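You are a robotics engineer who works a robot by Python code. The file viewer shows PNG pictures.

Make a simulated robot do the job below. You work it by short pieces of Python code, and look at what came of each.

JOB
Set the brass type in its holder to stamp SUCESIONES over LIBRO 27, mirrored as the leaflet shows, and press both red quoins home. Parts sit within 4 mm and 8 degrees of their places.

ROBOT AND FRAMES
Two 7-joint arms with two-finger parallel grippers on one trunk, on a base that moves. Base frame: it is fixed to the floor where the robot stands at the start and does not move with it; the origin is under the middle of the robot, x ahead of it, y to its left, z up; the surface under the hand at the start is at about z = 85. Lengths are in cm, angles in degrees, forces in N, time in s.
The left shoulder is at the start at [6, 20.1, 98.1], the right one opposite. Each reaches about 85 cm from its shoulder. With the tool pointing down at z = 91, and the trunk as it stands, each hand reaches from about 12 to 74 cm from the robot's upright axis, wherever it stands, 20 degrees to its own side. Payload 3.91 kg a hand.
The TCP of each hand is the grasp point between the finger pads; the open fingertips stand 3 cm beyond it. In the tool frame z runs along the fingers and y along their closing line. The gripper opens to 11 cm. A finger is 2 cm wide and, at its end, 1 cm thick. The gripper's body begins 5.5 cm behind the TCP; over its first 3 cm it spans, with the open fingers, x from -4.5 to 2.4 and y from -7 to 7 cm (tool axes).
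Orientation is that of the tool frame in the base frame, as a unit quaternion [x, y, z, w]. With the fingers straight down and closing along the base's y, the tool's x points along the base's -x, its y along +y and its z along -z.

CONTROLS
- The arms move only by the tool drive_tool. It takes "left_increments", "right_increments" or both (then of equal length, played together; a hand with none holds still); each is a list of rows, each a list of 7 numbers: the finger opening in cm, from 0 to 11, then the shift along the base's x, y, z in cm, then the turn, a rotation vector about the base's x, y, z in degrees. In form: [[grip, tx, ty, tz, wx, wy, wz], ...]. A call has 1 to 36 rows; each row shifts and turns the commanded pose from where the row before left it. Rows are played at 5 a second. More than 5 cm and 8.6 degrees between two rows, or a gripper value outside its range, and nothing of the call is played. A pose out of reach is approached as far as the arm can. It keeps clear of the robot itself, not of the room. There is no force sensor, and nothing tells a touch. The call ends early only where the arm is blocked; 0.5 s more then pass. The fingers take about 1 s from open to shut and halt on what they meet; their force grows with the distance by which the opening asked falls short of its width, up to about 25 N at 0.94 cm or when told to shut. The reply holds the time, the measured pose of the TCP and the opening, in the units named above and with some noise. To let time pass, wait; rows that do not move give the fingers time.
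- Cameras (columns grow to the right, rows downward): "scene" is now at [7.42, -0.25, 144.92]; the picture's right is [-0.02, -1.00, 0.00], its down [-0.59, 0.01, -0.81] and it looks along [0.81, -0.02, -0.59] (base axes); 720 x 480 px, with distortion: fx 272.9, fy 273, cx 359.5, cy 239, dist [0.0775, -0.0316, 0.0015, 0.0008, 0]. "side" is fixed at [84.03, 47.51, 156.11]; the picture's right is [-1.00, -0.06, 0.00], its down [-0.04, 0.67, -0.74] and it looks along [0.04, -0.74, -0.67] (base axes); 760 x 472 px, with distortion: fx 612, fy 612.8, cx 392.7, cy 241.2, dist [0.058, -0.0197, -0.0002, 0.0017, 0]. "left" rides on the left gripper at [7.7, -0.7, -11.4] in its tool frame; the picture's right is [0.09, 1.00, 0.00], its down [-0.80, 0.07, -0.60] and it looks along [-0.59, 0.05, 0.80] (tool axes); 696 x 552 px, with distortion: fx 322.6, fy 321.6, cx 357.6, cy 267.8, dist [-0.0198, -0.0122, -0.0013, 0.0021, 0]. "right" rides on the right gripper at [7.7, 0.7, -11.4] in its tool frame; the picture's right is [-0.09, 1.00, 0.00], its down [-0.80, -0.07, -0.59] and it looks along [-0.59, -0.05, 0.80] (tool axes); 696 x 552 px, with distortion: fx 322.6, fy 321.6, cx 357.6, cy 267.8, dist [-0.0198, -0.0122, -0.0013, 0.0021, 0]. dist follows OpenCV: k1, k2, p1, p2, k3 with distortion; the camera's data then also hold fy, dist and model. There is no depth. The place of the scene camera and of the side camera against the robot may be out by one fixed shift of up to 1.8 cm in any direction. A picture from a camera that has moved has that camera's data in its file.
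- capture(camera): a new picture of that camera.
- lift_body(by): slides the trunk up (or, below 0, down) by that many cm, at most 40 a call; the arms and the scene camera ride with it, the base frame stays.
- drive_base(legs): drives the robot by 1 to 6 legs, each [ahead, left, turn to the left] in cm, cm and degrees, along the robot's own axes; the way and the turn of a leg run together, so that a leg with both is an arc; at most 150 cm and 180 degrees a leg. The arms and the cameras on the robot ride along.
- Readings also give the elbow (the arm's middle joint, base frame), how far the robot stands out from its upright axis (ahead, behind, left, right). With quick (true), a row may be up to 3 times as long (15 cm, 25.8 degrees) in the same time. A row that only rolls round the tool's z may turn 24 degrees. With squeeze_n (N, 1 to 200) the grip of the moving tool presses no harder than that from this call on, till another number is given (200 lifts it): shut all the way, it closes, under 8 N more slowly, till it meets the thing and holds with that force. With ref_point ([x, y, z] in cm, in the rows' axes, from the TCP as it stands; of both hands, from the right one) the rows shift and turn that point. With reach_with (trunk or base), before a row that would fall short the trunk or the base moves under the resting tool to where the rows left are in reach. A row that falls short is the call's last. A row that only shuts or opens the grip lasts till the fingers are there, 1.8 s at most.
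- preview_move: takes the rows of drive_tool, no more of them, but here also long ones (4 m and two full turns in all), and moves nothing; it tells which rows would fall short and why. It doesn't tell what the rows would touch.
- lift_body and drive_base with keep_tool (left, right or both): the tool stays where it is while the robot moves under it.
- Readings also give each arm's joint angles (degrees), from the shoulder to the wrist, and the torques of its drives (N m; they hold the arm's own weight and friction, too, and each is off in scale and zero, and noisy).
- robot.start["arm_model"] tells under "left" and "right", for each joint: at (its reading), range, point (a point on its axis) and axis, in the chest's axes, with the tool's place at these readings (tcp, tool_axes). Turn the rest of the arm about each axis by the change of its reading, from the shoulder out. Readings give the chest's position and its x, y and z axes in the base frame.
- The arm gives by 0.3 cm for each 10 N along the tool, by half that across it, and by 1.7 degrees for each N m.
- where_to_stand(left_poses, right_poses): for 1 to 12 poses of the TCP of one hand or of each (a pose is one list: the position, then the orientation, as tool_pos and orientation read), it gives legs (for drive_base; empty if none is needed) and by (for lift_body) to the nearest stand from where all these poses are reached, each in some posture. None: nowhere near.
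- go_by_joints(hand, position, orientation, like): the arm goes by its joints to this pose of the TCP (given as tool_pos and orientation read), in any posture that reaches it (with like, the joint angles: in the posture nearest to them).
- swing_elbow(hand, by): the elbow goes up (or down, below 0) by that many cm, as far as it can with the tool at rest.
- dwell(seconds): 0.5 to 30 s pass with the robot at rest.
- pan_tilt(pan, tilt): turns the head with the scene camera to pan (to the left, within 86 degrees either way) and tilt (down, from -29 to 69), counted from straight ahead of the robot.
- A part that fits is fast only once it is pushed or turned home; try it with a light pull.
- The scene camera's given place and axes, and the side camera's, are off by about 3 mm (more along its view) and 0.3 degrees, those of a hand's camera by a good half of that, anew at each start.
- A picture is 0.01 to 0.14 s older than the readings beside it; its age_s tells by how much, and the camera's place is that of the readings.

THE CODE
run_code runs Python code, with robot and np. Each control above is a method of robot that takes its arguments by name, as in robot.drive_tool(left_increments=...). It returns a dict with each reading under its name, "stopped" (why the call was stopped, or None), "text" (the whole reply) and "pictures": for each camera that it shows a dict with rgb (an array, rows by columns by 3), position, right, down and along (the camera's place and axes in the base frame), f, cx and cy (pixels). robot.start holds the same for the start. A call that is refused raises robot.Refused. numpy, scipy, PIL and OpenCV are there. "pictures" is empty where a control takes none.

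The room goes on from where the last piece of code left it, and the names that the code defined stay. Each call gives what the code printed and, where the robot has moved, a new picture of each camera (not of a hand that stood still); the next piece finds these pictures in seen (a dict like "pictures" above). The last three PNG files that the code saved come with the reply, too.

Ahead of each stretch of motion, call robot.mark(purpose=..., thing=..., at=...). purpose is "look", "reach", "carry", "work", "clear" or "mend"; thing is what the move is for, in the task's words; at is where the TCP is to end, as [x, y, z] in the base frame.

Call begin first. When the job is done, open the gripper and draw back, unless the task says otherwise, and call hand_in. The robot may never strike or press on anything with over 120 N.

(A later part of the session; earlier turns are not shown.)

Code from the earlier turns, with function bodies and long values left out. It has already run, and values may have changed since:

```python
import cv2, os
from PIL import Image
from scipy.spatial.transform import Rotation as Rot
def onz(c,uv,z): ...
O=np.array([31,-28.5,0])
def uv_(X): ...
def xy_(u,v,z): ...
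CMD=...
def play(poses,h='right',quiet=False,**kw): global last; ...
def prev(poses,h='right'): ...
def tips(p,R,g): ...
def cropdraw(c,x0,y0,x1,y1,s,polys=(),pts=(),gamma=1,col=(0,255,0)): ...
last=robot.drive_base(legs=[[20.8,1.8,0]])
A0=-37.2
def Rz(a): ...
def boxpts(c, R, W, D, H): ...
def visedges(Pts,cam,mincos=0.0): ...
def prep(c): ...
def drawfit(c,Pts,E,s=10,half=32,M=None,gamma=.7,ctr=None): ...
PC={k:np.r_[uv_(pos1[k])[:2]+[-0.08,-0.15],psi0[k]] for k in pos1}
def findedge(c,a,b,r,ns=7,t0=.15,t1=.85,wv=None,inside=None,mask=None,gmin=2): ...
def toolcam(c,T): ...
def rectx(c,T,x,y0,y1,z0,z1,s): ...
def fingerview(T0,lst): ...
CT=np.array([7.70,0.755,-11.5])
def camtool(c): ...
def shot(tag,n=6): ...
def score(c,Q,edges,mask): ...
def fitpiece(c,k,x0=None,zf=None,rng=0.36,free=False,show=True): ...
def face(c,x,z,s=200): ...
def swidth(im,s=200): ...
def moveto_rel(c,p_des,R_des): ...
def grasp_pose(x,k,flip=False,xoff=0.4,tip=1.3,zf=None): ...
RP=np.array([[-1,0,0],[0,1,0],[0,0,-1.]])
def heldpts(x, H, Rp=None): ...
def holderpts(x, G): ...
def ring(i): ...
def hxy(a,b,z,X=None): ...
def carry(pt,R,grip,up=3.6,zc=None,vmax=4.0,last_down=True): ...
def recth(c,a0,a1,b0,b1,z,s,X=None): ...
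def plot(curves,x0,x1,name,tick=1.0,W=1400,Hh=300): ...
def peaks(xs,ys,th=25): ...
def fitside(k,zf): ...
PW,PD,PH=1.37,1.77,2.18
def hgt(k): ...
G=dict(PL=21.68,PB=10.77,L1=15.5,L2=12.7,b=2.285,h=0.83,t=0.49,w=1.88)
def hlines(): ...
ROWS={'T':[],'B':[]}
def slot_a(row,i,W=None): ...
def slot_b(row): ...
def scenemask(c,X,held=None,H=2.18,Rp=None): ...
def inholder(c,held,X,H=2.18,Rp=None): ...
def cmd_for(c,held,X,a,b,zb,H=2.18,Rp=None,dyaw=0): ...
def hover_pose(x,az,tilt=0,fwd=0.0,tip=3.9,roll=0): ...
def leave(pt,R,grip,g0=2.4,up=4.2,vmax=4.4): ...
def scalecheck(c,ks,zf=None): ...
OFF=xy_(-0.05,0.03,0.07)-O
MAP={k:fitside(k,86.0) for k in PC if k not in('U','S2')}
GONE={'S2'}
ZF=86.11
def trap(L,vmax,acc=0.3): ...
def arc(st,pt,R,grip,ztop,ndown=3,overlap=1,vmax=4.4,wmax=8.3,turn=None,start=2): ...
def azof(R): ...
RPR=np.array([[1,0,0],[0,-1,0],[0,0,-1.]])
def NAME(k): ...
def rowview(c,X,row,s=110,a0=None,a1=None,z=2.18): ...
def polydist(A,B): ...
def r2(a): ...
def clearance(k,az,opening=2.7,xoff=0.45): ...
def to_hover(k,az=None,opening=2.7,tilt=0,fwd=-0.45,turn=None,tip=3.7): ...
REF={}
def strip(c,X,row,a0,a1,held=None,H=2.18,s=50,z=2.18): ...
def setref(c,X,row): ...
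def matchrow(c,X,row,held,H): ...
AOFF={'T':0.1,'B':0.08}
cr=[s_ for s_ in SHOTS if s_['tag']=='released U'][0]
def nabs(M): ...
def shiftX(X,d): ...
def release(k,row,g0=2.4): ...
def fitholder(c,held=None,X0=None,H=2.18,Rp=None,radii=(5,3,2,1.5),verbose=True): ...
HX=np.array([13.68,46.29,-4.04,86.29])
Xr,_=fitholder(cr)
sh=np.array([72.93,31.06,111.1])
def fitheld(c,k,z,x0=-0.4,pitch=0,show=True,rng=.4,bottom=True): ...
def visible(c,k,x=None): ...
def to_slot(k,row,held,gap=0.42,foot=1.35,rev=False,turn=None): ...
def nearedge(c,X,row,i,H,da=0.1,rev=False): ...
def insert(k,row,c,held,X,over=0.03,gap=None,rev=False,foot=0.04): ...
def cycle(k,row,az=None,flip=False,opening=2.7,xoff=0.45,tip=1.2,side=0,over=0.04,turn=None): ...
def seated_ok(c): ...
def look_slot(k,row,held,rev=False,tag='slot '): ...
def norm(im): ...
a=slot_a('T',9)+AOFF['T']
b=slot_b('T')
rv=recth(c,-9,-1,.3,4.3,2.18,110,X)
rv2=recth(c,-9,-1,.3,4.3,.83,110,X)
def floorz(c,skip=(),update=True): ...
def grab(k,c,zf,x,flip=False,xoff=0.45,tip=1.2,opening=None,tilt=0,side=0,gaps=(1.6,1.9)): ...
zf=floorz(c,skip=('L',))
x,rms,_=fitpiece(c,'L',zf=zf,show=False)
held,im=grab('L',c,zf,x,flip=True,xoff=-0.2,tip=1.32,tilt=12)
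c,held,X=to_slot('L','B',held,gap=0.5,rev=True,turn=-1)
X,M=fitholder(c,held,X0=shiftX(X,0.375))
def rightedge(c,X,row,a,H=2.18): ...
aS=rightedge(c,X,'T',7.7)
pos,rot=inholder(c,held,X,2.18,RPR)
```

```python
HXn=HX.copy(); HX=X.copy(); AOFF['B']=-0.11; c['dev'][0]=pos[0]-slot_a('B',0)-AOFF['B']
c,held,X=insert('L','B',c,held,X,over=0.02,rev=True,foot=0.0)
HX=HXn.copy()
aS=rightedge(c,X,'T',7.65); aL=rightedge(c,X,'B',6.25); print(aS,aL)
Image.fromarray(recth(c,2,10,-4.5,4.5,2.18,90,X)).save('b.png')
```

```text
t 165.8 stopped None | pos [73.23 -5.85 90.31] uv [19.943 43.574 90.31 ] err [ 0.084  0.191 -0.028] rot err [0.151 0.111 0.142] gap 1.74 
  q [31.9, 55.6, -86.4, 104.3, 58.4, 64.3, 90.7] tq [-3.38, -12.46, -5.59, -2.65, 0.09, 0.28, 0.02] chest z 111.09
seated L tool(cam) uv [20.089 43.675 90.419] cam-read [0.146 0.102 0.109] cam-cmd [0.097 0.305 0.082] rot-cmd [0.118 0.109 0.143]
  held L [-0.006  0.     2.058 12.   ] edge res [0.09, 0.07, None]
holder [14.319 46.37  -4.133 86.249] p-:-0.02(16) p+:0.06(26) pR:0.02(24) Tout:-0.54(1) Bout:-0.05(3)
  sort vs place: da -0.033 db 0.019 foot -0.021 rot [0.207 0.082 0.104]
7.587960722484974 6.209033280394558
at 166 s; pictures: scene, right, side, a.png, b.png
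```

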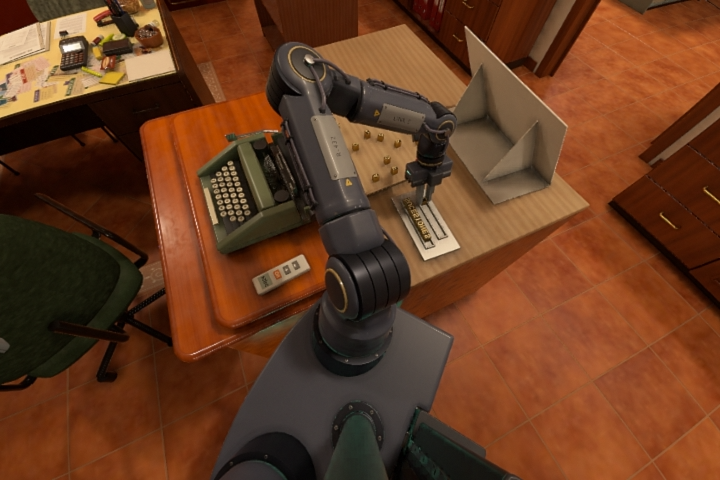

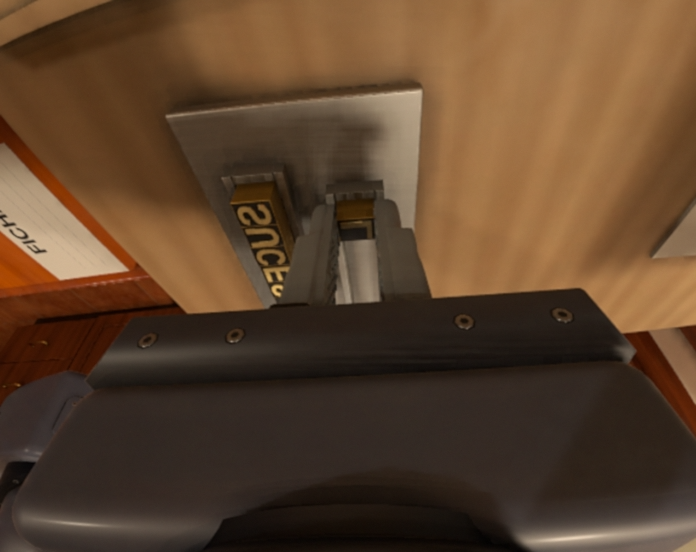

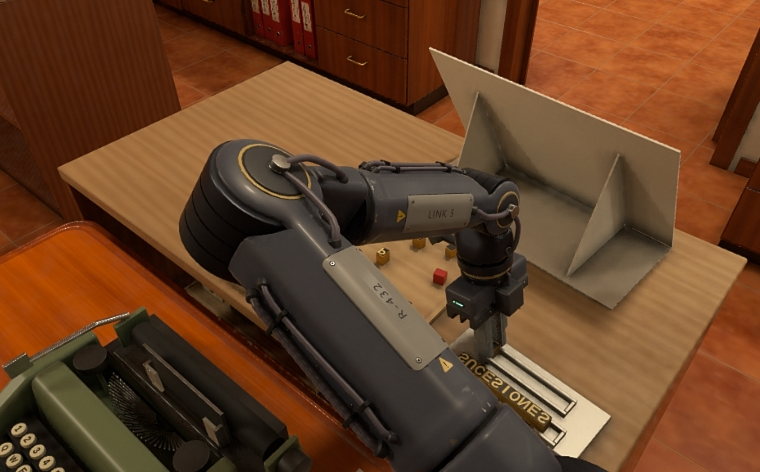

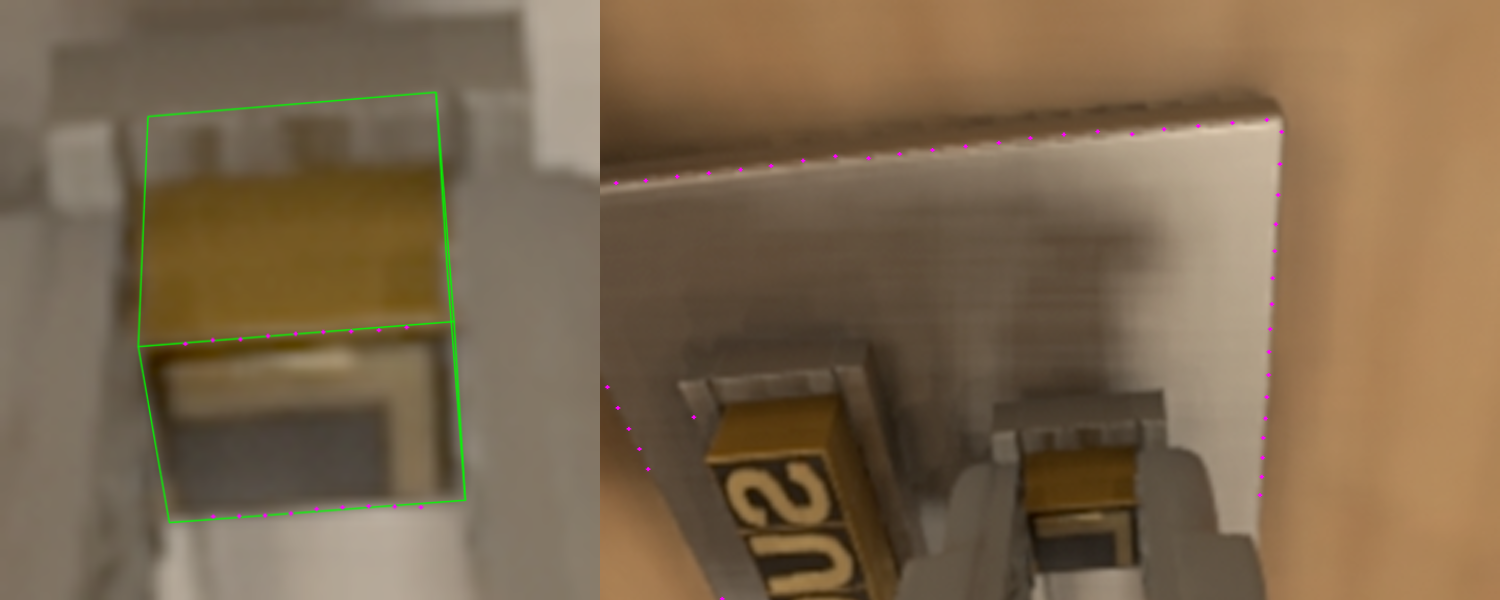

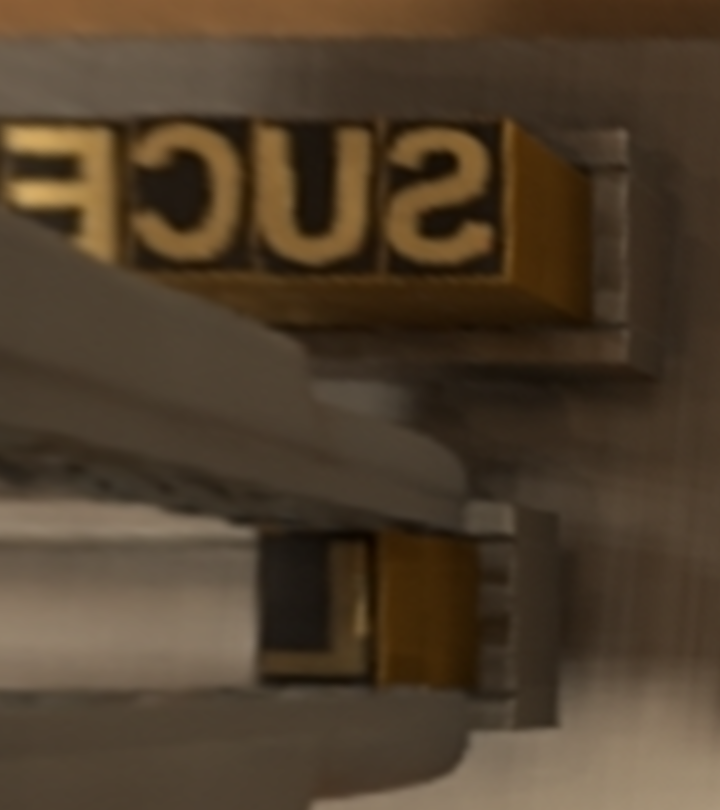

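```python
PC['I1']=np.array([62.85,34.85,-70.7])
for t,ro in ((36,8),(36,-8),(38,8),(38,-8),(40,6),(40,-6)):
    pg,Rg=hover_pose(PC['I1'],PC['I1'][2],t,0.3,1.2,ro); ph,_=hover_pose(PC['I1'],PC['I1'][2],t,0.3,4.4,ro)
    print(t,ro,[round(np.linalg.norm(p-20.5*Rg[:,2]-sh),1) for p in (pg,ph)],'camera',uv_(pg+Rg@CT),'tips z',(tips(pg,Rg,2.9)[:,2]-ZF).round(2))
```

```text
36 8 [np.float64(63.9), np.float64(63.7)] camera [56.881 48.05  94.486] tips z [1.62 0.45 0.34 1.51 1.95 0.78 0.89 2.06]
36 -8 [np.float64(68.7), np.float64(68.6)] camera [60.731 49.268 94.316] tips z [1.95 0.78 0.89 2.06 1.62 0.45 0.34 1.51]
38 8 [np.float64(63.5), np.float64(63.3)] camera [56.802 48.278 93.967] tips z [1.66 0.43 0.32 1.55 1.97 0.74 0.85 2.08]
38 -8 [np.float64(68.4), np.float64(68.2)] camera [60.653 49.49  93.802] tips z [1.97 0.74 0.85 2.08 1.66 0.43 0.32 1.55]
40 6 [np.float64(63.6), np.float64(63.4)] camera [57.197 48.677 93.468] tips z [1.73 0.44 0.36 1.65 1.96 0.67 0.75 2.04]
40 -6 [np.float64(67.3), np.float64(67.1)] camera [60.092 49.584 93.347] tips z [1.96 0.67 0.75 2.04 1.73 0.44 0.36 1.65]
at 166 s; pictures: none, as the robot has not moved
```

```python
p0,R0,_=CMD['right']; robot.mark(purpose='clear',thing=NAME('L'),at=[float(a) for a in p0+[0,0,3.5]])
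play([(p0,R0,2.4)],quiet=True); cL=shot('released L'); ROWS['B'].append('L')
XL,_=fitholder(cL,X0=X); print(rightedge(cL,XL,'T',7.65),rightedge(cL,XL,'B',6.25))
ph,Rh_=hover_pose(PC['I1'],PC['I1'][2],38,0.3,4.3,7.3)
robot.mark(purpose='reach',thing=NAME('I1'),at=[float(a) for a in ph-[0,0,3.1]])
ps=arc(CMD['right'],ph-OFF,Rh_,2.9,p0[2]+4.2,ndown=3,overlap=3,turn=(PC['I1'][2]-azof(R0))%360)
print(len(ps),'lowest camera',min((p[0]+p[1]@CT)[2] for p in ps),'lowest tip after lift',min(tips(p[0],p[1],2.9)[:,2].min() for p in ps[2:]))
r=prev(ps); assert 'every row is in reach' in r['text']
play(ps); c=shot('hover I1'); zf=floorz(c); x,rms,im=fitpiece(c,'I1',zf=zf,rng=.6); print(x,rms,x-PC['I1'])
Image.fromarray(im).save('b.png')
```

```text
released L tool(cam) uv [19.983 43.689 90.397] cam-read [0.034 0.124 0.137] cam-cmd [-0.008  0.319  0.059] rot-cmd [-0.304 -0.058  0.173]
holder [14.2   46.4   -4.225 86.254] p-:-0.06(16) p+:0.07(22) pR:0.02(24) Bin:-0.23(7) Bout:0.06(7)
7.58812396963163 6.227229750014124
18 lowest camera 97.00854405432135 lowest tip after lift 89.47902424362165
every row is in reach
t 171.3 stopped None | pos [102.53 -37.2   92.6 ] uv [62.236 36.317 92.6  ] err [ 0.268  0.019 -0.085] rot err [-0.08   0.072  0.025] gap 2.83 
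  q [47.8, 70.9, -74.1, 25.1, 41.4, 47.2, 42.4] tq [-3.89, -21.25, -3.51, -3.57, -0.35, -0.52, 0.04] chest z 111.08
hover I1 tool(cam) uv [62.152 36.47  92.7  ] cam-read [-0.084  0.153  0.1  ] cam-cmd [0.118 0.33  0.015] rot-cmd [-0.117  0.124 -0.051]
  floor z 85.97 +-0.05 prior 86.14 -> 86.05 ['I1', '5?'] res [0. 0.]
[ 62.807  35.226 -71.156] 0.326960996810318 [-0.003  0.147  0.119]
at 171 s; pictures: scene, right, side, b.png
```

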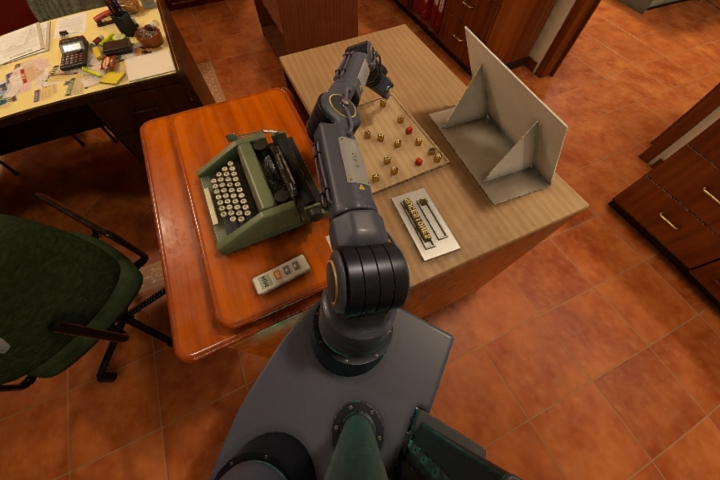

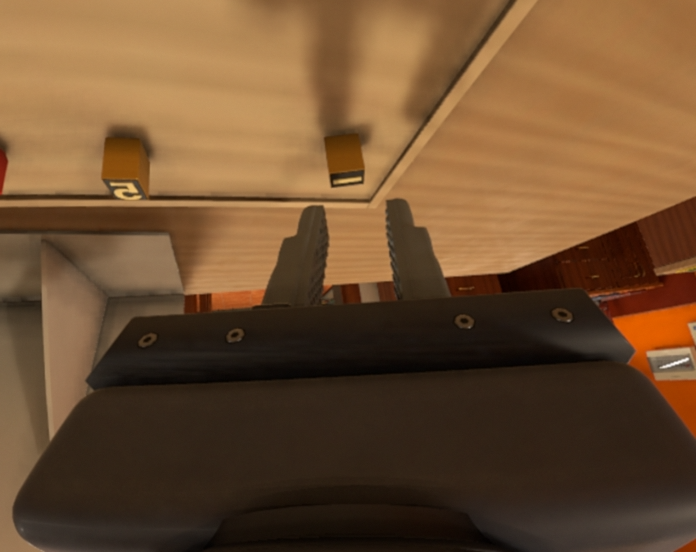

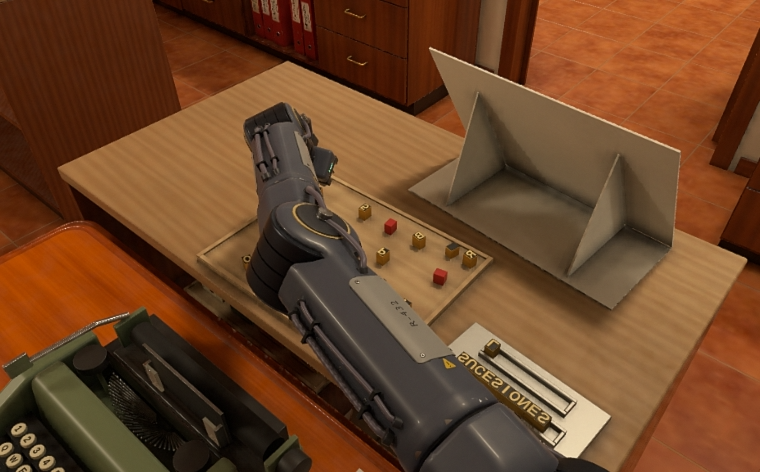

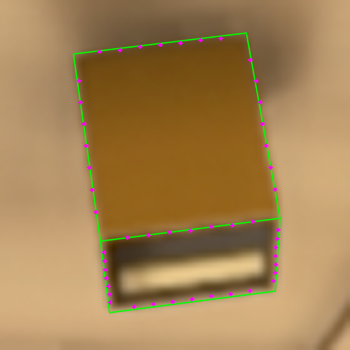

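```python
zf=86.02; x,rms,_=fitpiece(c,'I1',zf=zf,show=False); print(x,rms)
pg,Rg=hover_pose(x,x[2],38,0.3,1.27+zf-ZF,7.3); pc,Rc=moveto_rel(c,pg,Rg)
p0,R0,g=CMD['right']; d=pc-p0; print(uv_(pc)-uv_(p0))
ps=[(p0+d*[.7,.7,.15],Rc,g),(p0+d*[1,1,.45],Rc,g),(p0+d*[1,1,.75],Rc,g),(p0+d*[1,1,.93],Rc,g),(pc,Rc,g),(pc,Rc,0.0)]
r=prev(ps); assert 'every row is in reach' in r['text']
play(ps); gI=shot('grasp I1'); GONE.add('I1')
Q=boxpts(xy_(x[0],x[1],zf+2.18)+(gI['p']-pg),Rz(x[2]+A0),PW,PD,2.18)
Image.fromarray(drawfit(gI,Q,list(visedges(Q,gI['position'])),s=10,half=45)).save('a.png')
```

```text
[ 62.825  35.185 -71.123] 0.2850571698727412
[-0.184  0.042 -3.065]
every row is in reach
t 173.9 stopped None | pos [102.17 -37.06  89.71] uv [61.864 36.211 89.71 ] err [0.029 0.015 0.09 ] rot err [-0.129  0.003  0.121] gap 1.75 
  q [48.7, 73.3, -73.1, 25.5, 41.4, 44.4, 43.1] tq [-4.11, -20.58, -3.35, -3.82, -0.26, -0.47, 0.03] chest z 111.08
grasp I1 tool(cam) uv [61.83  36.199 89.792] cam-read [-0.034 -0.012  0.082] cam-cmd [-0.02   0.018  0.172] rot-cmd [-0.108 -0.088  0.162]
at 174 s; pictures: scene, right, side, a.png
```

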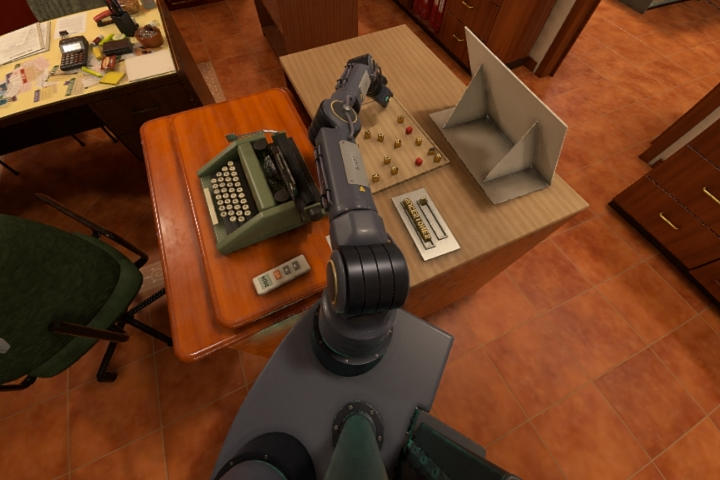

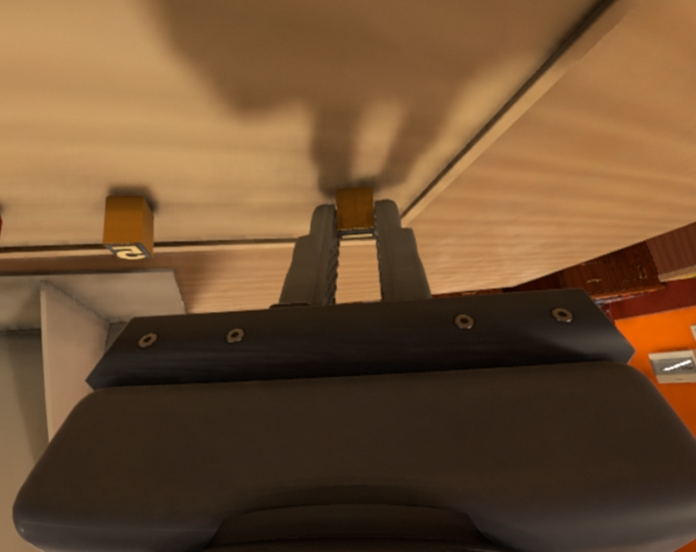

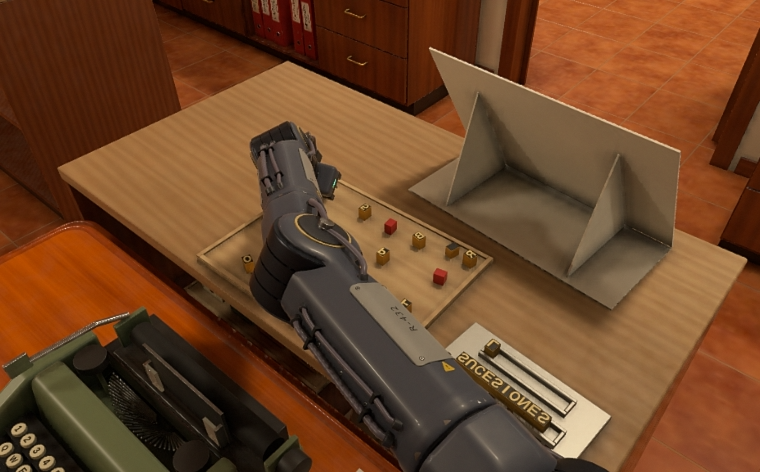

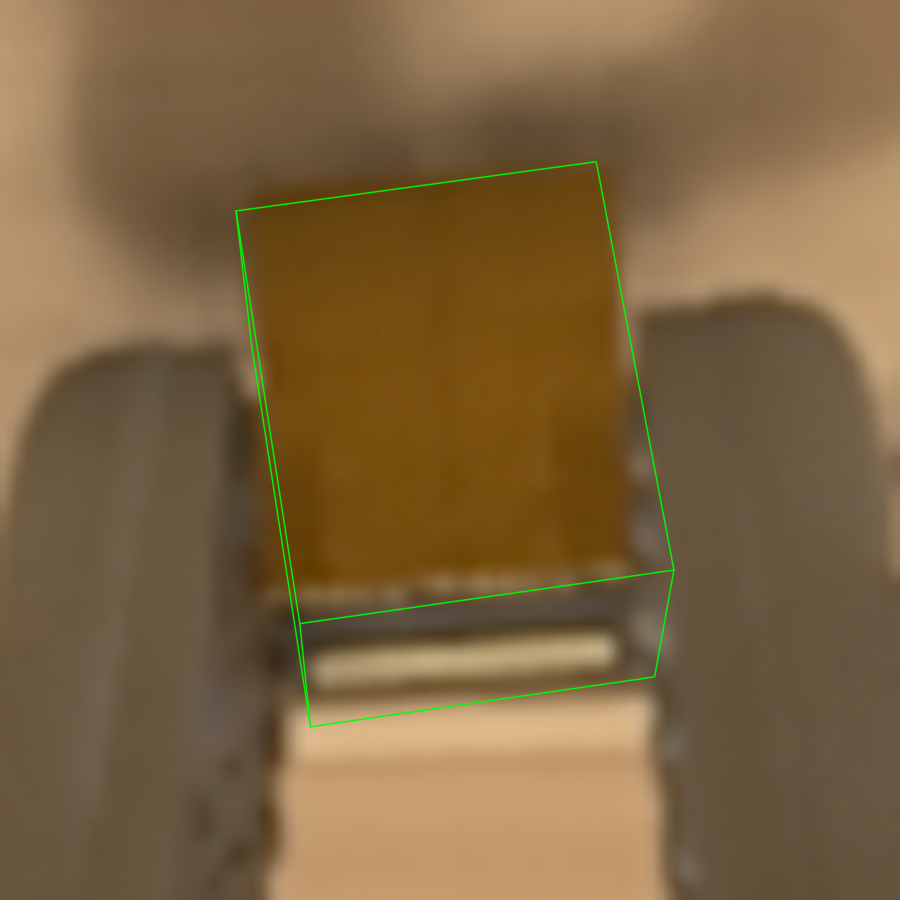

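```python
spot=np.array([38.0,40.5]); azs=HX[2]
pd,Rd=hover_pose(spot,azs,38,0.3,1.22); pd=pd-np.array([0,0,0.05])
robot.mark(purpose='carry',thing=NAME('I1'),at=[float(a) for a in pd])
ps=arc(CMD['right'],pd+[0,0,.25],Rd,0.0,pd[2]+3.9,ndown=3,overlap=1)+[(pd+[0,0,.06],Rd,0.0),(pd,Rd,0.0)]
print('lowest camera',min((p[0]+p[1]@CT)[2] for p in ps)); r=prev(ps); assert 'every row is in reach' in r['text']
play(ps); c=shot('set I1'); zf=floorz(c,update=False)
tipz=(c['p']+3*c['R'][:,2])[2]-zf; print('tip centre above floor',tipz)
Image.fromarray(np.hstack([cropdraw(s_,310,160,400,260,7,gamma=.6) for s_ in (gI,c)])).save('a.png')
```

```text
lowest camera 93.96556256728991
every row is in reach
t 177.3 stopped None | pos [ 84.52 -18.1   89.63] uv [36.342 40.642 89.63 ] err [-0.071  0.096 -0.014] rot err [ 0.028  0.074 -0.123] gap 1.74 
  q [114.9, 34.3, 37.8, 101.5, 61.4, 9.0, -112.7] tq [0.58, -13.6, 2.52, -3.23, 0.16, 0.21, -0.04] chest z 111.04
set I1 tool(cam) uv [36.608 40.688 89.585] cam-read [ 0.266  0.046 -0.045] cam-cmd [ 0.152  0.079 -0.059] rot-cmd [ 0.04   0.225 -0.076]
  floor z 85.88 +-0.01 prior 86.07 -> 85.89 ['F', 'R', 'G', 'B', 'D', '7'] res [0.06 0.03 0.07 0.04 0.04 0.03]
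tip centre above floor 1.3268711800546242
at 177 s; pictures: scene, right, side, a.png
```

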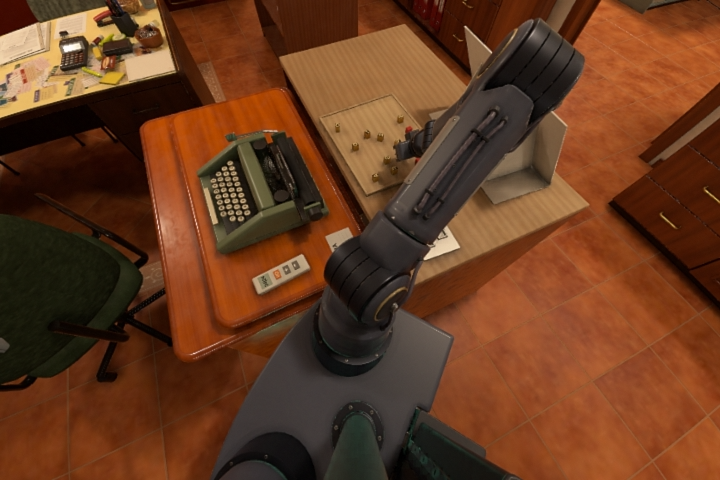

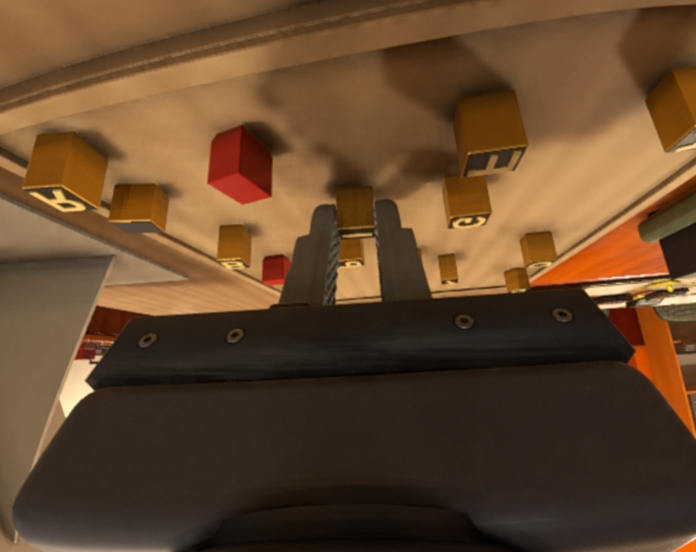

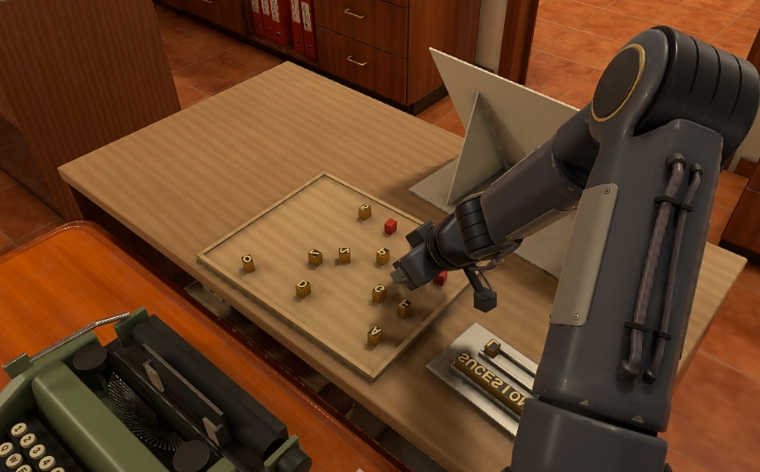

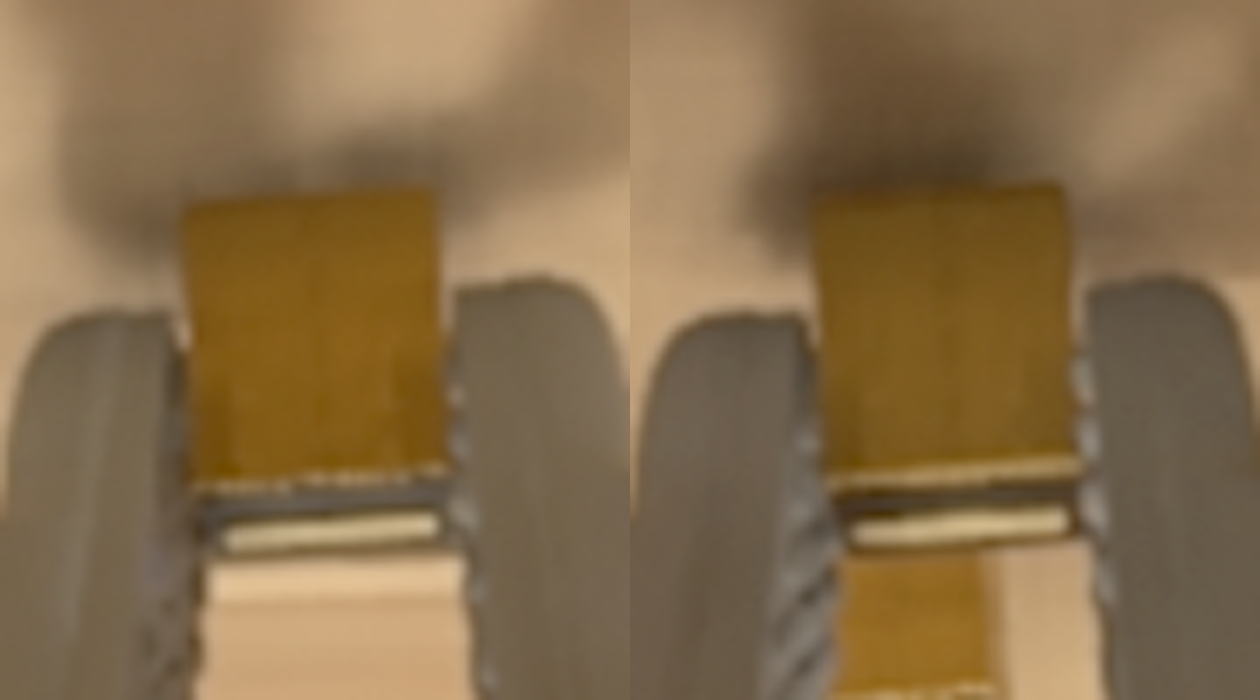

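```python
p0,R0,_=CMD['right']
robot.mark(purpose='reach',thing=NAME('I1'),at=[float(a) for a in hover_pose(spot,azs,0,-.5,1.2)[0]])
play([(p0,R0,2.8)],quiet=True); c=shot('open I1'); zf=floorz(c,update=False)
PC['I1']=np.r_[spot,azs]; x,rms,im=fitpiece(c,'I1',zf=zf,rng=.48); print(x,rms); PC['I1']=x
pg,Rg=hover_pose(x,x[2],0,-0.5,1.25+zf-ZF); pc,Rc=moveto_rel(c,pg,Rg)
t0=p0+3*R0[:,2]; t1=pc+3*Rc[:,2]; rv=Rot.from_matrix(Rc@R0.T).as_rotvec(); ps=[]
for s in trap(38,8.0,.5):
    Rr=Rot.from_rotvec(rv*s).as_matrix()@R0; ps.append((t0+(t1-t0)*s+[0,0,.25*np.sin(np.pi*s)]-3*Rr[:,2],Rr,2.8))
print(len(ps),uv_(t0),uv_(t1)); r=prev(ps); assert 'every row is in reach' in r['text'] and rms<0.6
play(ps); c=shot('astride I1'); zf=floorz(c,update=False); x,rms,im2=fitpiece(c,'I1',zf=zf,rng=.48); print(x,rms)
print('sort in tool frame',c['R'].T@(xy_(x[0],x[1],zf+2.18)-c['p']),'turn',x[2]-azof(c['R']))
Image.fromarray(np.hstack([im,im2])).save('a.png')
```

```text
open I1 tool(cam) uv [36.636 40.696 89.568] cam-read [ 0.277  0.042 -0.052] cam-cmd [ 0.179  0.087 -0.076] rot-cmd [ 0.067  0.241 -0.087]
  drop P 0.25
  drop F 0.16
  floor z 85.88 +-0.01 prior 86.07 -> 85.89 ['R', 'G', 'B', 'D'] res [0.03 0.07 0.02 0.03]
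[38.147 40.566 -4.427] 0.315340005314034
6 [38.299 40.479 87.28 ] [37.482 40.524 87.217]
every row is in reach
t 179.7 stopped None | pos [ 85.42 -18.81  90.29] uv [37.489 40.621 90.29 ] err [0.078 0.071 0.073] rot err [ 0.153  0.22  -0.211] gap 2.82 
  q [60.2, 36.6, -24.7, 75.7, 13.5, 50.9, -42.8] tq [-1.91, -16.8, -1.71, -5.06, -0.11, -0.01, 0.01] chest z 111.03
astride I1 tool(cam) uv [37.482 40.565 90.224] cam-read [-0.007 -0.056 -0.066] cam-cmd [0.013 0.048 0.007] rot-cmd [ 0.065  0.195 -0.164]
  floor z 86.08 +-0.03 prior 86.06 -> 86.07 ['F', 'G', 'A', 'R'] res [0.02 0.01 0.01 0.01]
[37.985 40.466 -5.298] 0.45821478403528365
sort in tool frame [-0.508 -0.061  1.971] turn -0.7089152562403953
at 180 s; pictures: scene, right, side, a.png
```

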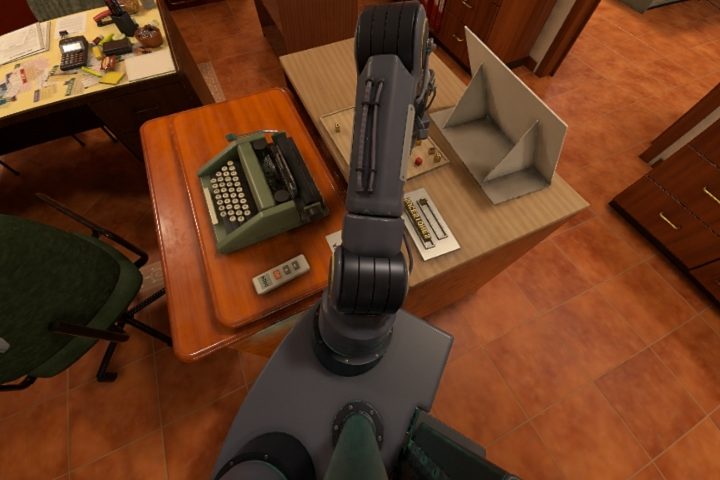

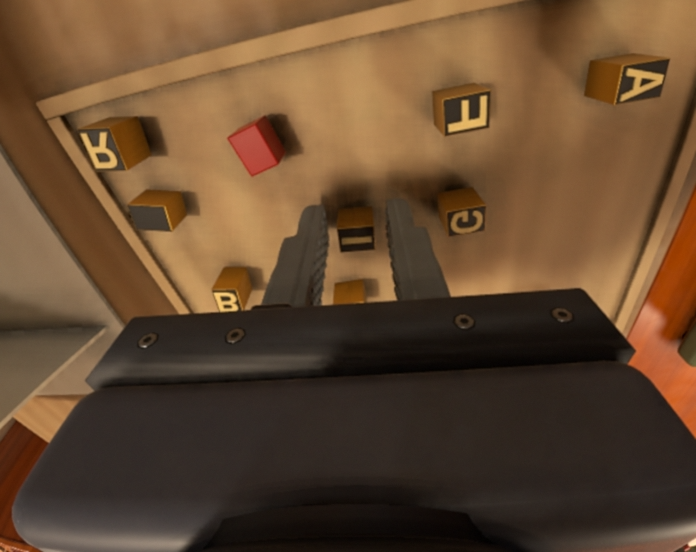

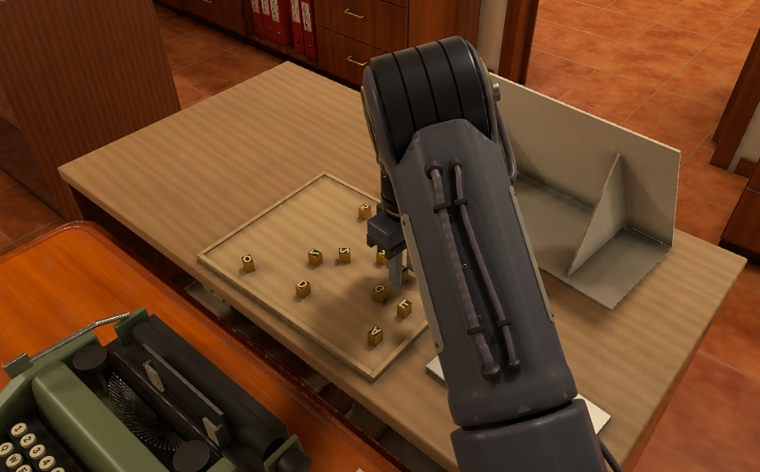

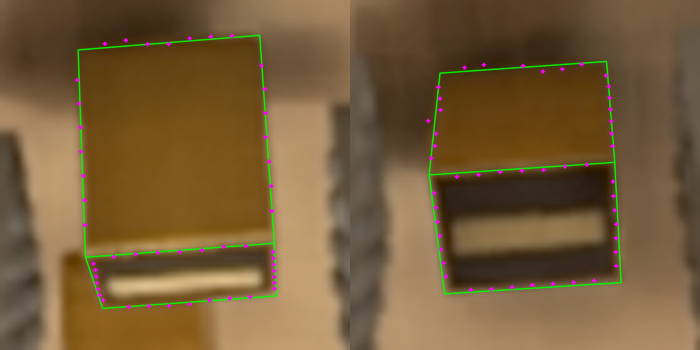

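```python
def look_slot(k,row,held,rev=False,tag='slot '):
    H=hgt(k); c=shot(tag+k); i=len(ROWS[row])
    h2,im=fitheld(c,k,held[2],held[0],held[3],rng=.03,bottom=not rev)
    if np.abs(h2-held).max()>0.06: print('  !! in-hand fit differs by',h2-held); h2=held
    X,M=fitholder(c,h2,H=H)
    if row in REF:
        d,q=matchrow(c,X,row,h2,H); print('  row match %.3f (%.2f), end features %d'%(d,q,nabs(M))); assert q>0.7 and abs(d)<0.45; X=shiftX(X,d+(0.07 if rev else 0))
    pos,rot=inholder(c,h2,X,H,RPR if rev else RP); c['dev']=np.array([pos[0]-slot_a(row,i)-AOFF[row],pos[1]-slot_b(row),pos[2]-H]); c['rot']=rot; c['X']=X
    print('  sort vs place: da %.3f db %.3f foot %.3f'%tuple(c['dev']),'rot',rot)
    Image.fromarray(np.hstack([cv2.resize(im,(600,600)),drawfit(c,holderpts(X,G),[],s=3,half=150,ctr=(345,150),gamma=.8,M=M)[150:750]])).save('a.png')
    return c,h2,X
def release(k,row,g0=2.4):
    p0,R0,_=CMD['right']; robot.mark(purpose='clear',thing=NAME(k),at=[float(a) for a in p0+[0,0,3.5]])
    play([(p0,R0,g0)],quiet=True)
    c=shot('released '+k); ROWS[row].append(k); X,M=fitholder(c)
    if row in REF:
        d,q=matchrow(c,X,row,None,2.18); print('  row match %.3f (%.2f), end features %d'%(d,q,nabs(M)))
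        if nabs(M)<6: X=shiftX(X,d)
    setref(c,X,row); c['X']=X
    Image.fromarray(rowview(c,X,row,a0=slot_a(row,len(ROWS[row])-1)-2,z=2.18)).save('c.png'); return c,X
p0,R0,_=CMD['right']; play([(p0,R0,0.0)]); assert 1.6<last['right_finger_gap']<1.9
g_=shot('grasp I1b'); held,im=fitheld(g_,'I1',1.97,-0.5,rng=.2)
AOFF['B']=0.07; OFFH=xy_(-0.1,0.08,0.06)-O
c,held,X=to_slot('I1','B',held)
Image.fromarray(rowview(c,X,'B')).save('b.png')
```

```text
t 181.3 stopped None | pos [ 85.39 -18.91  90.13] uv [37.525 40.523 90.13 ] err [ 0.048 -0.029 -0.087] rot err [ 0.194  0.327 -0.211] gap 1.75 
  q [60.2, 36.8, -24.8, 75.6, 13.4, 50.9, -42.7] tq [-1.76, -16.51, -1.66, -5.17, -0.16, 0.13, 0.04] chest z 111.03
grasp I1b tool(cam) uv [37.64  40.537 90.144] cam-read [0.114 0.014 0.014] cam-cmd [ 0.17   0.02  -0.073] rot-cmd [ 0.14   0.337 -0.193]
  held I1 [-0.6   0.    1.97  0.  ] edge res [0.18, 0.58, 0.3]
t 184.0 stopped None | pos [70.87 -3.86 91.75] uv [16.86  43.732 91.75 ] err [-0.031  0.067  0.02 ] rot err [-0.027  0.255 -0.087] gap 1.74 
  q [70.7, 15.2, -26.6, 115.1, 16.0, 32.0, -66.0] tq [-0.25, -12.11, -1.13, -3.32, 0.01, -0.05, -0.01] chest z 111.03
slot I1 tool(cam) uv [16.827 43.742 91.74 ] cam-read [-0.033  0.01  -0.01 ] cam-cmd [-0.099  0.045  0.01 ] rot-cmd [ 0.06   0.261 -0.002]
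  held I1 [-0.609  0.     1.97   0.   ] edge res [0.18, 0.89, 0.2]
holder [13.675 46.226 -3.994 86.163] p-:-0.01(25) p+:0.00(37) Bin:-0.01(18) Bout:0.06(18)
  sort vs place: da -0.417 db 0.022 foot 1.425 rot [-0.126  0.236 -0.048]
at 184 s; pictures: scene, right, side, a.png, b.png
```

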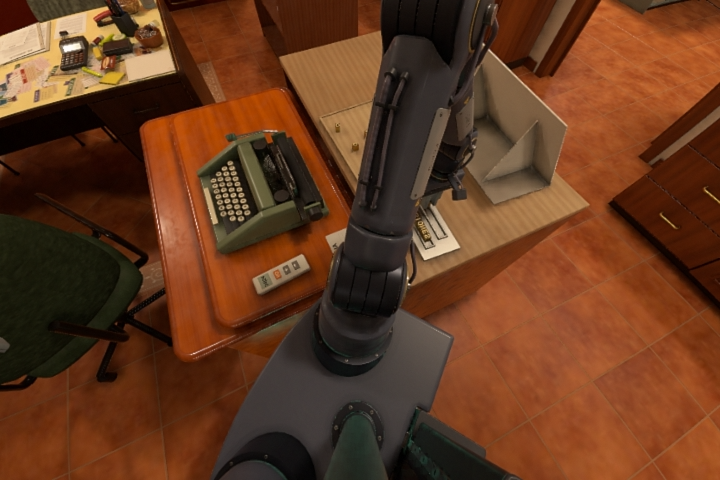

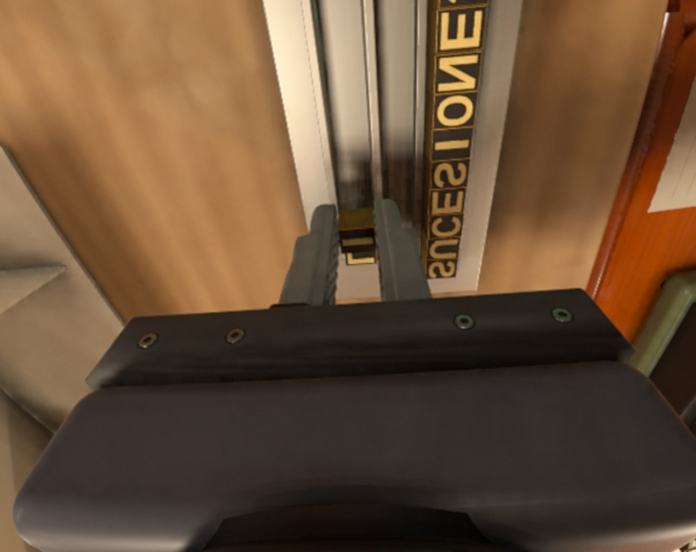

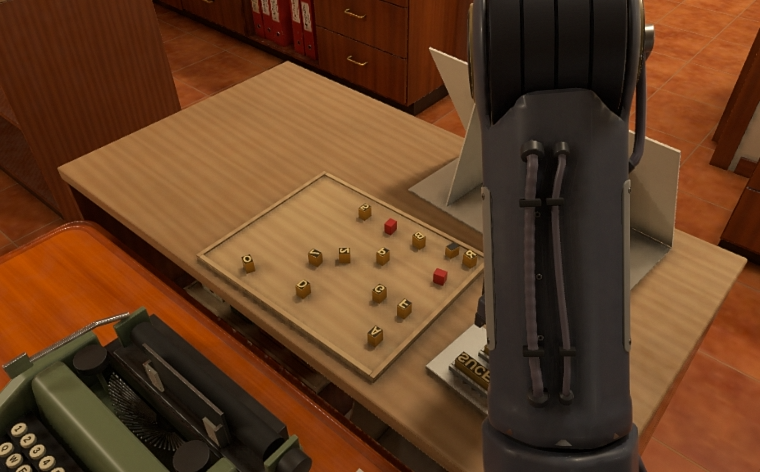

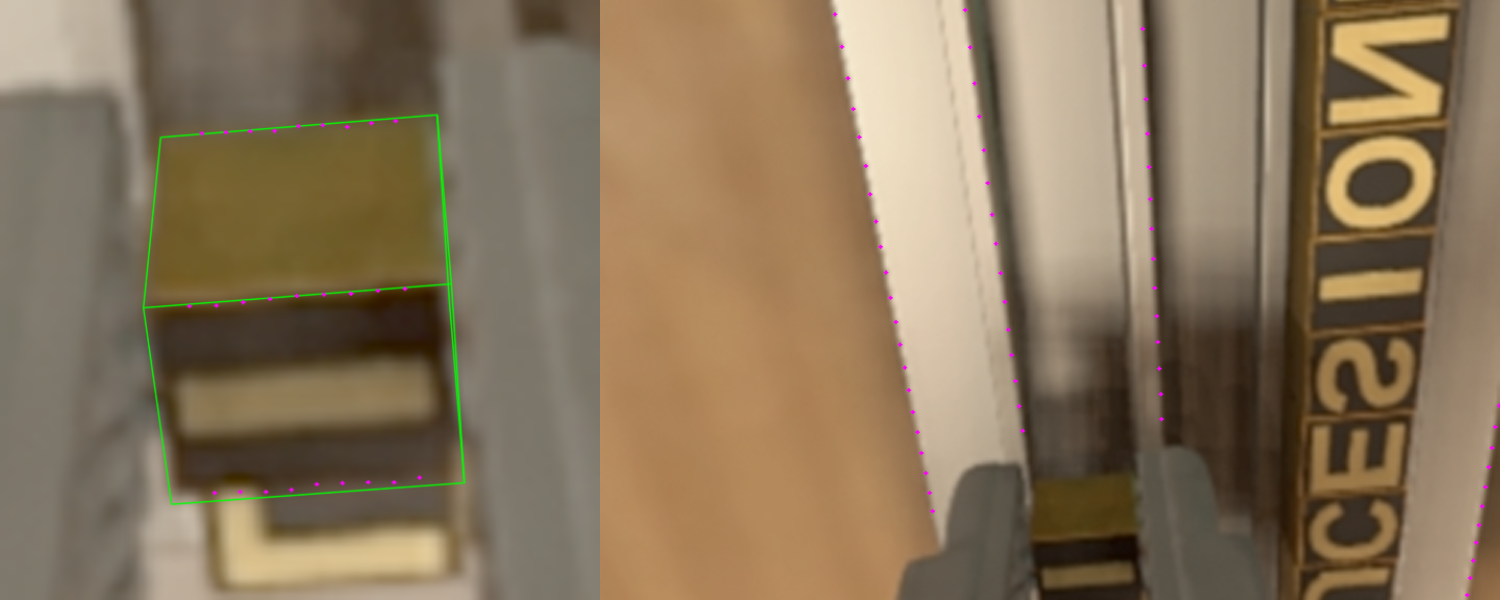

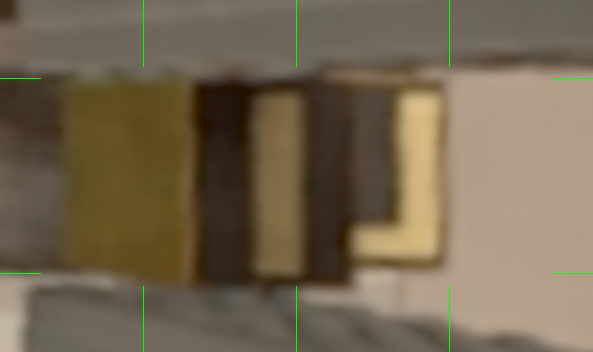

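```python
def faredge(c,X,row,a,H=2.18):
    b=slot_b(row)
    for r in (3.5,1.5):
        e=findedge(c,hxy(a,b-.8,H,X),hxy(a,b+.8,H,X),r,ns=11,t0=.05,t1=.95,wv=np.array([0,0,1.]),inside=hxy(a-.5,b,H,X))
        a=np.median([((onz(c,p,X[3]+H)-hxy(0,0,0,X))@Rz(X[2]+A0))[0] for t,p,n,g in e])
    return a
print('reference: S far edge',faredge(cr,Xr,'T',7.8))
fS,fL=faredge(c,X,'T',7.75),faredge(c,X,'B',6.33); print(fS,fL)
d=fL-(faredge(cr,Xr,'T',7.8)-1.4); X=shiftX(X,d); c['dev'][0]-=d; print(d,c['dev'])
HXn=HX.copy(); HX=X.copy()
c,held,X=insert('I1','B',c,held,X,over=0.02,foot=0.0)
HX=HXn.copy()
print(faredge(c,X,'T',7.8),faredge(c,X,'B',6.4),nearedge(c,X,'B',1,2.18,.07)+PW/2-slot_a('B',1))
```

```text
reference: S far edge 7.808582925755005
7.732404592406379 6.3603609776615
-0.048221948093504 [-0.369  0.022  1.425]
t 185.5 stopped None | pos [71.23 -4.09 90.38] uv [17.286 43.766 90.38 ] err [0.06  0.108 0.077] rot err [ 0.181  0.583 -0.135] gap 1.74 
  q [71.5, 17.8, -25.4, 114.6, 17.9, 30.2, -67.0] tq [-1.31, -12.0, -0.88, -4.25, 0.15, -0.09, 0.01] chest z 111.03
seated I1 tool(cam) uv [17.313 43.698 90.425] cam-read [ 0.027 -0.068  0.045] cam-cmd [0.009 0.054 0.122] rot-cmd [ 0.205  0.49  -0.113]
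  held I1 [-0.614  0.     1.97   0.   ] edge res [0.16, 1.23, -0.04]
holder [13.626 46.215 -4.05  86.283] p-:0.17(23) p+:-0.04(34) Bin:0.13(17) Bout:0.10(16)
  sort vs place: da 0.125 db 0.032 foot -0.011 rot [-0.042  0.268 -0.055]
7.892162031671621 6.51341263418533 0.19910552110924495
at 186 s; pictures: scene, right, side, a.png, b.png
```

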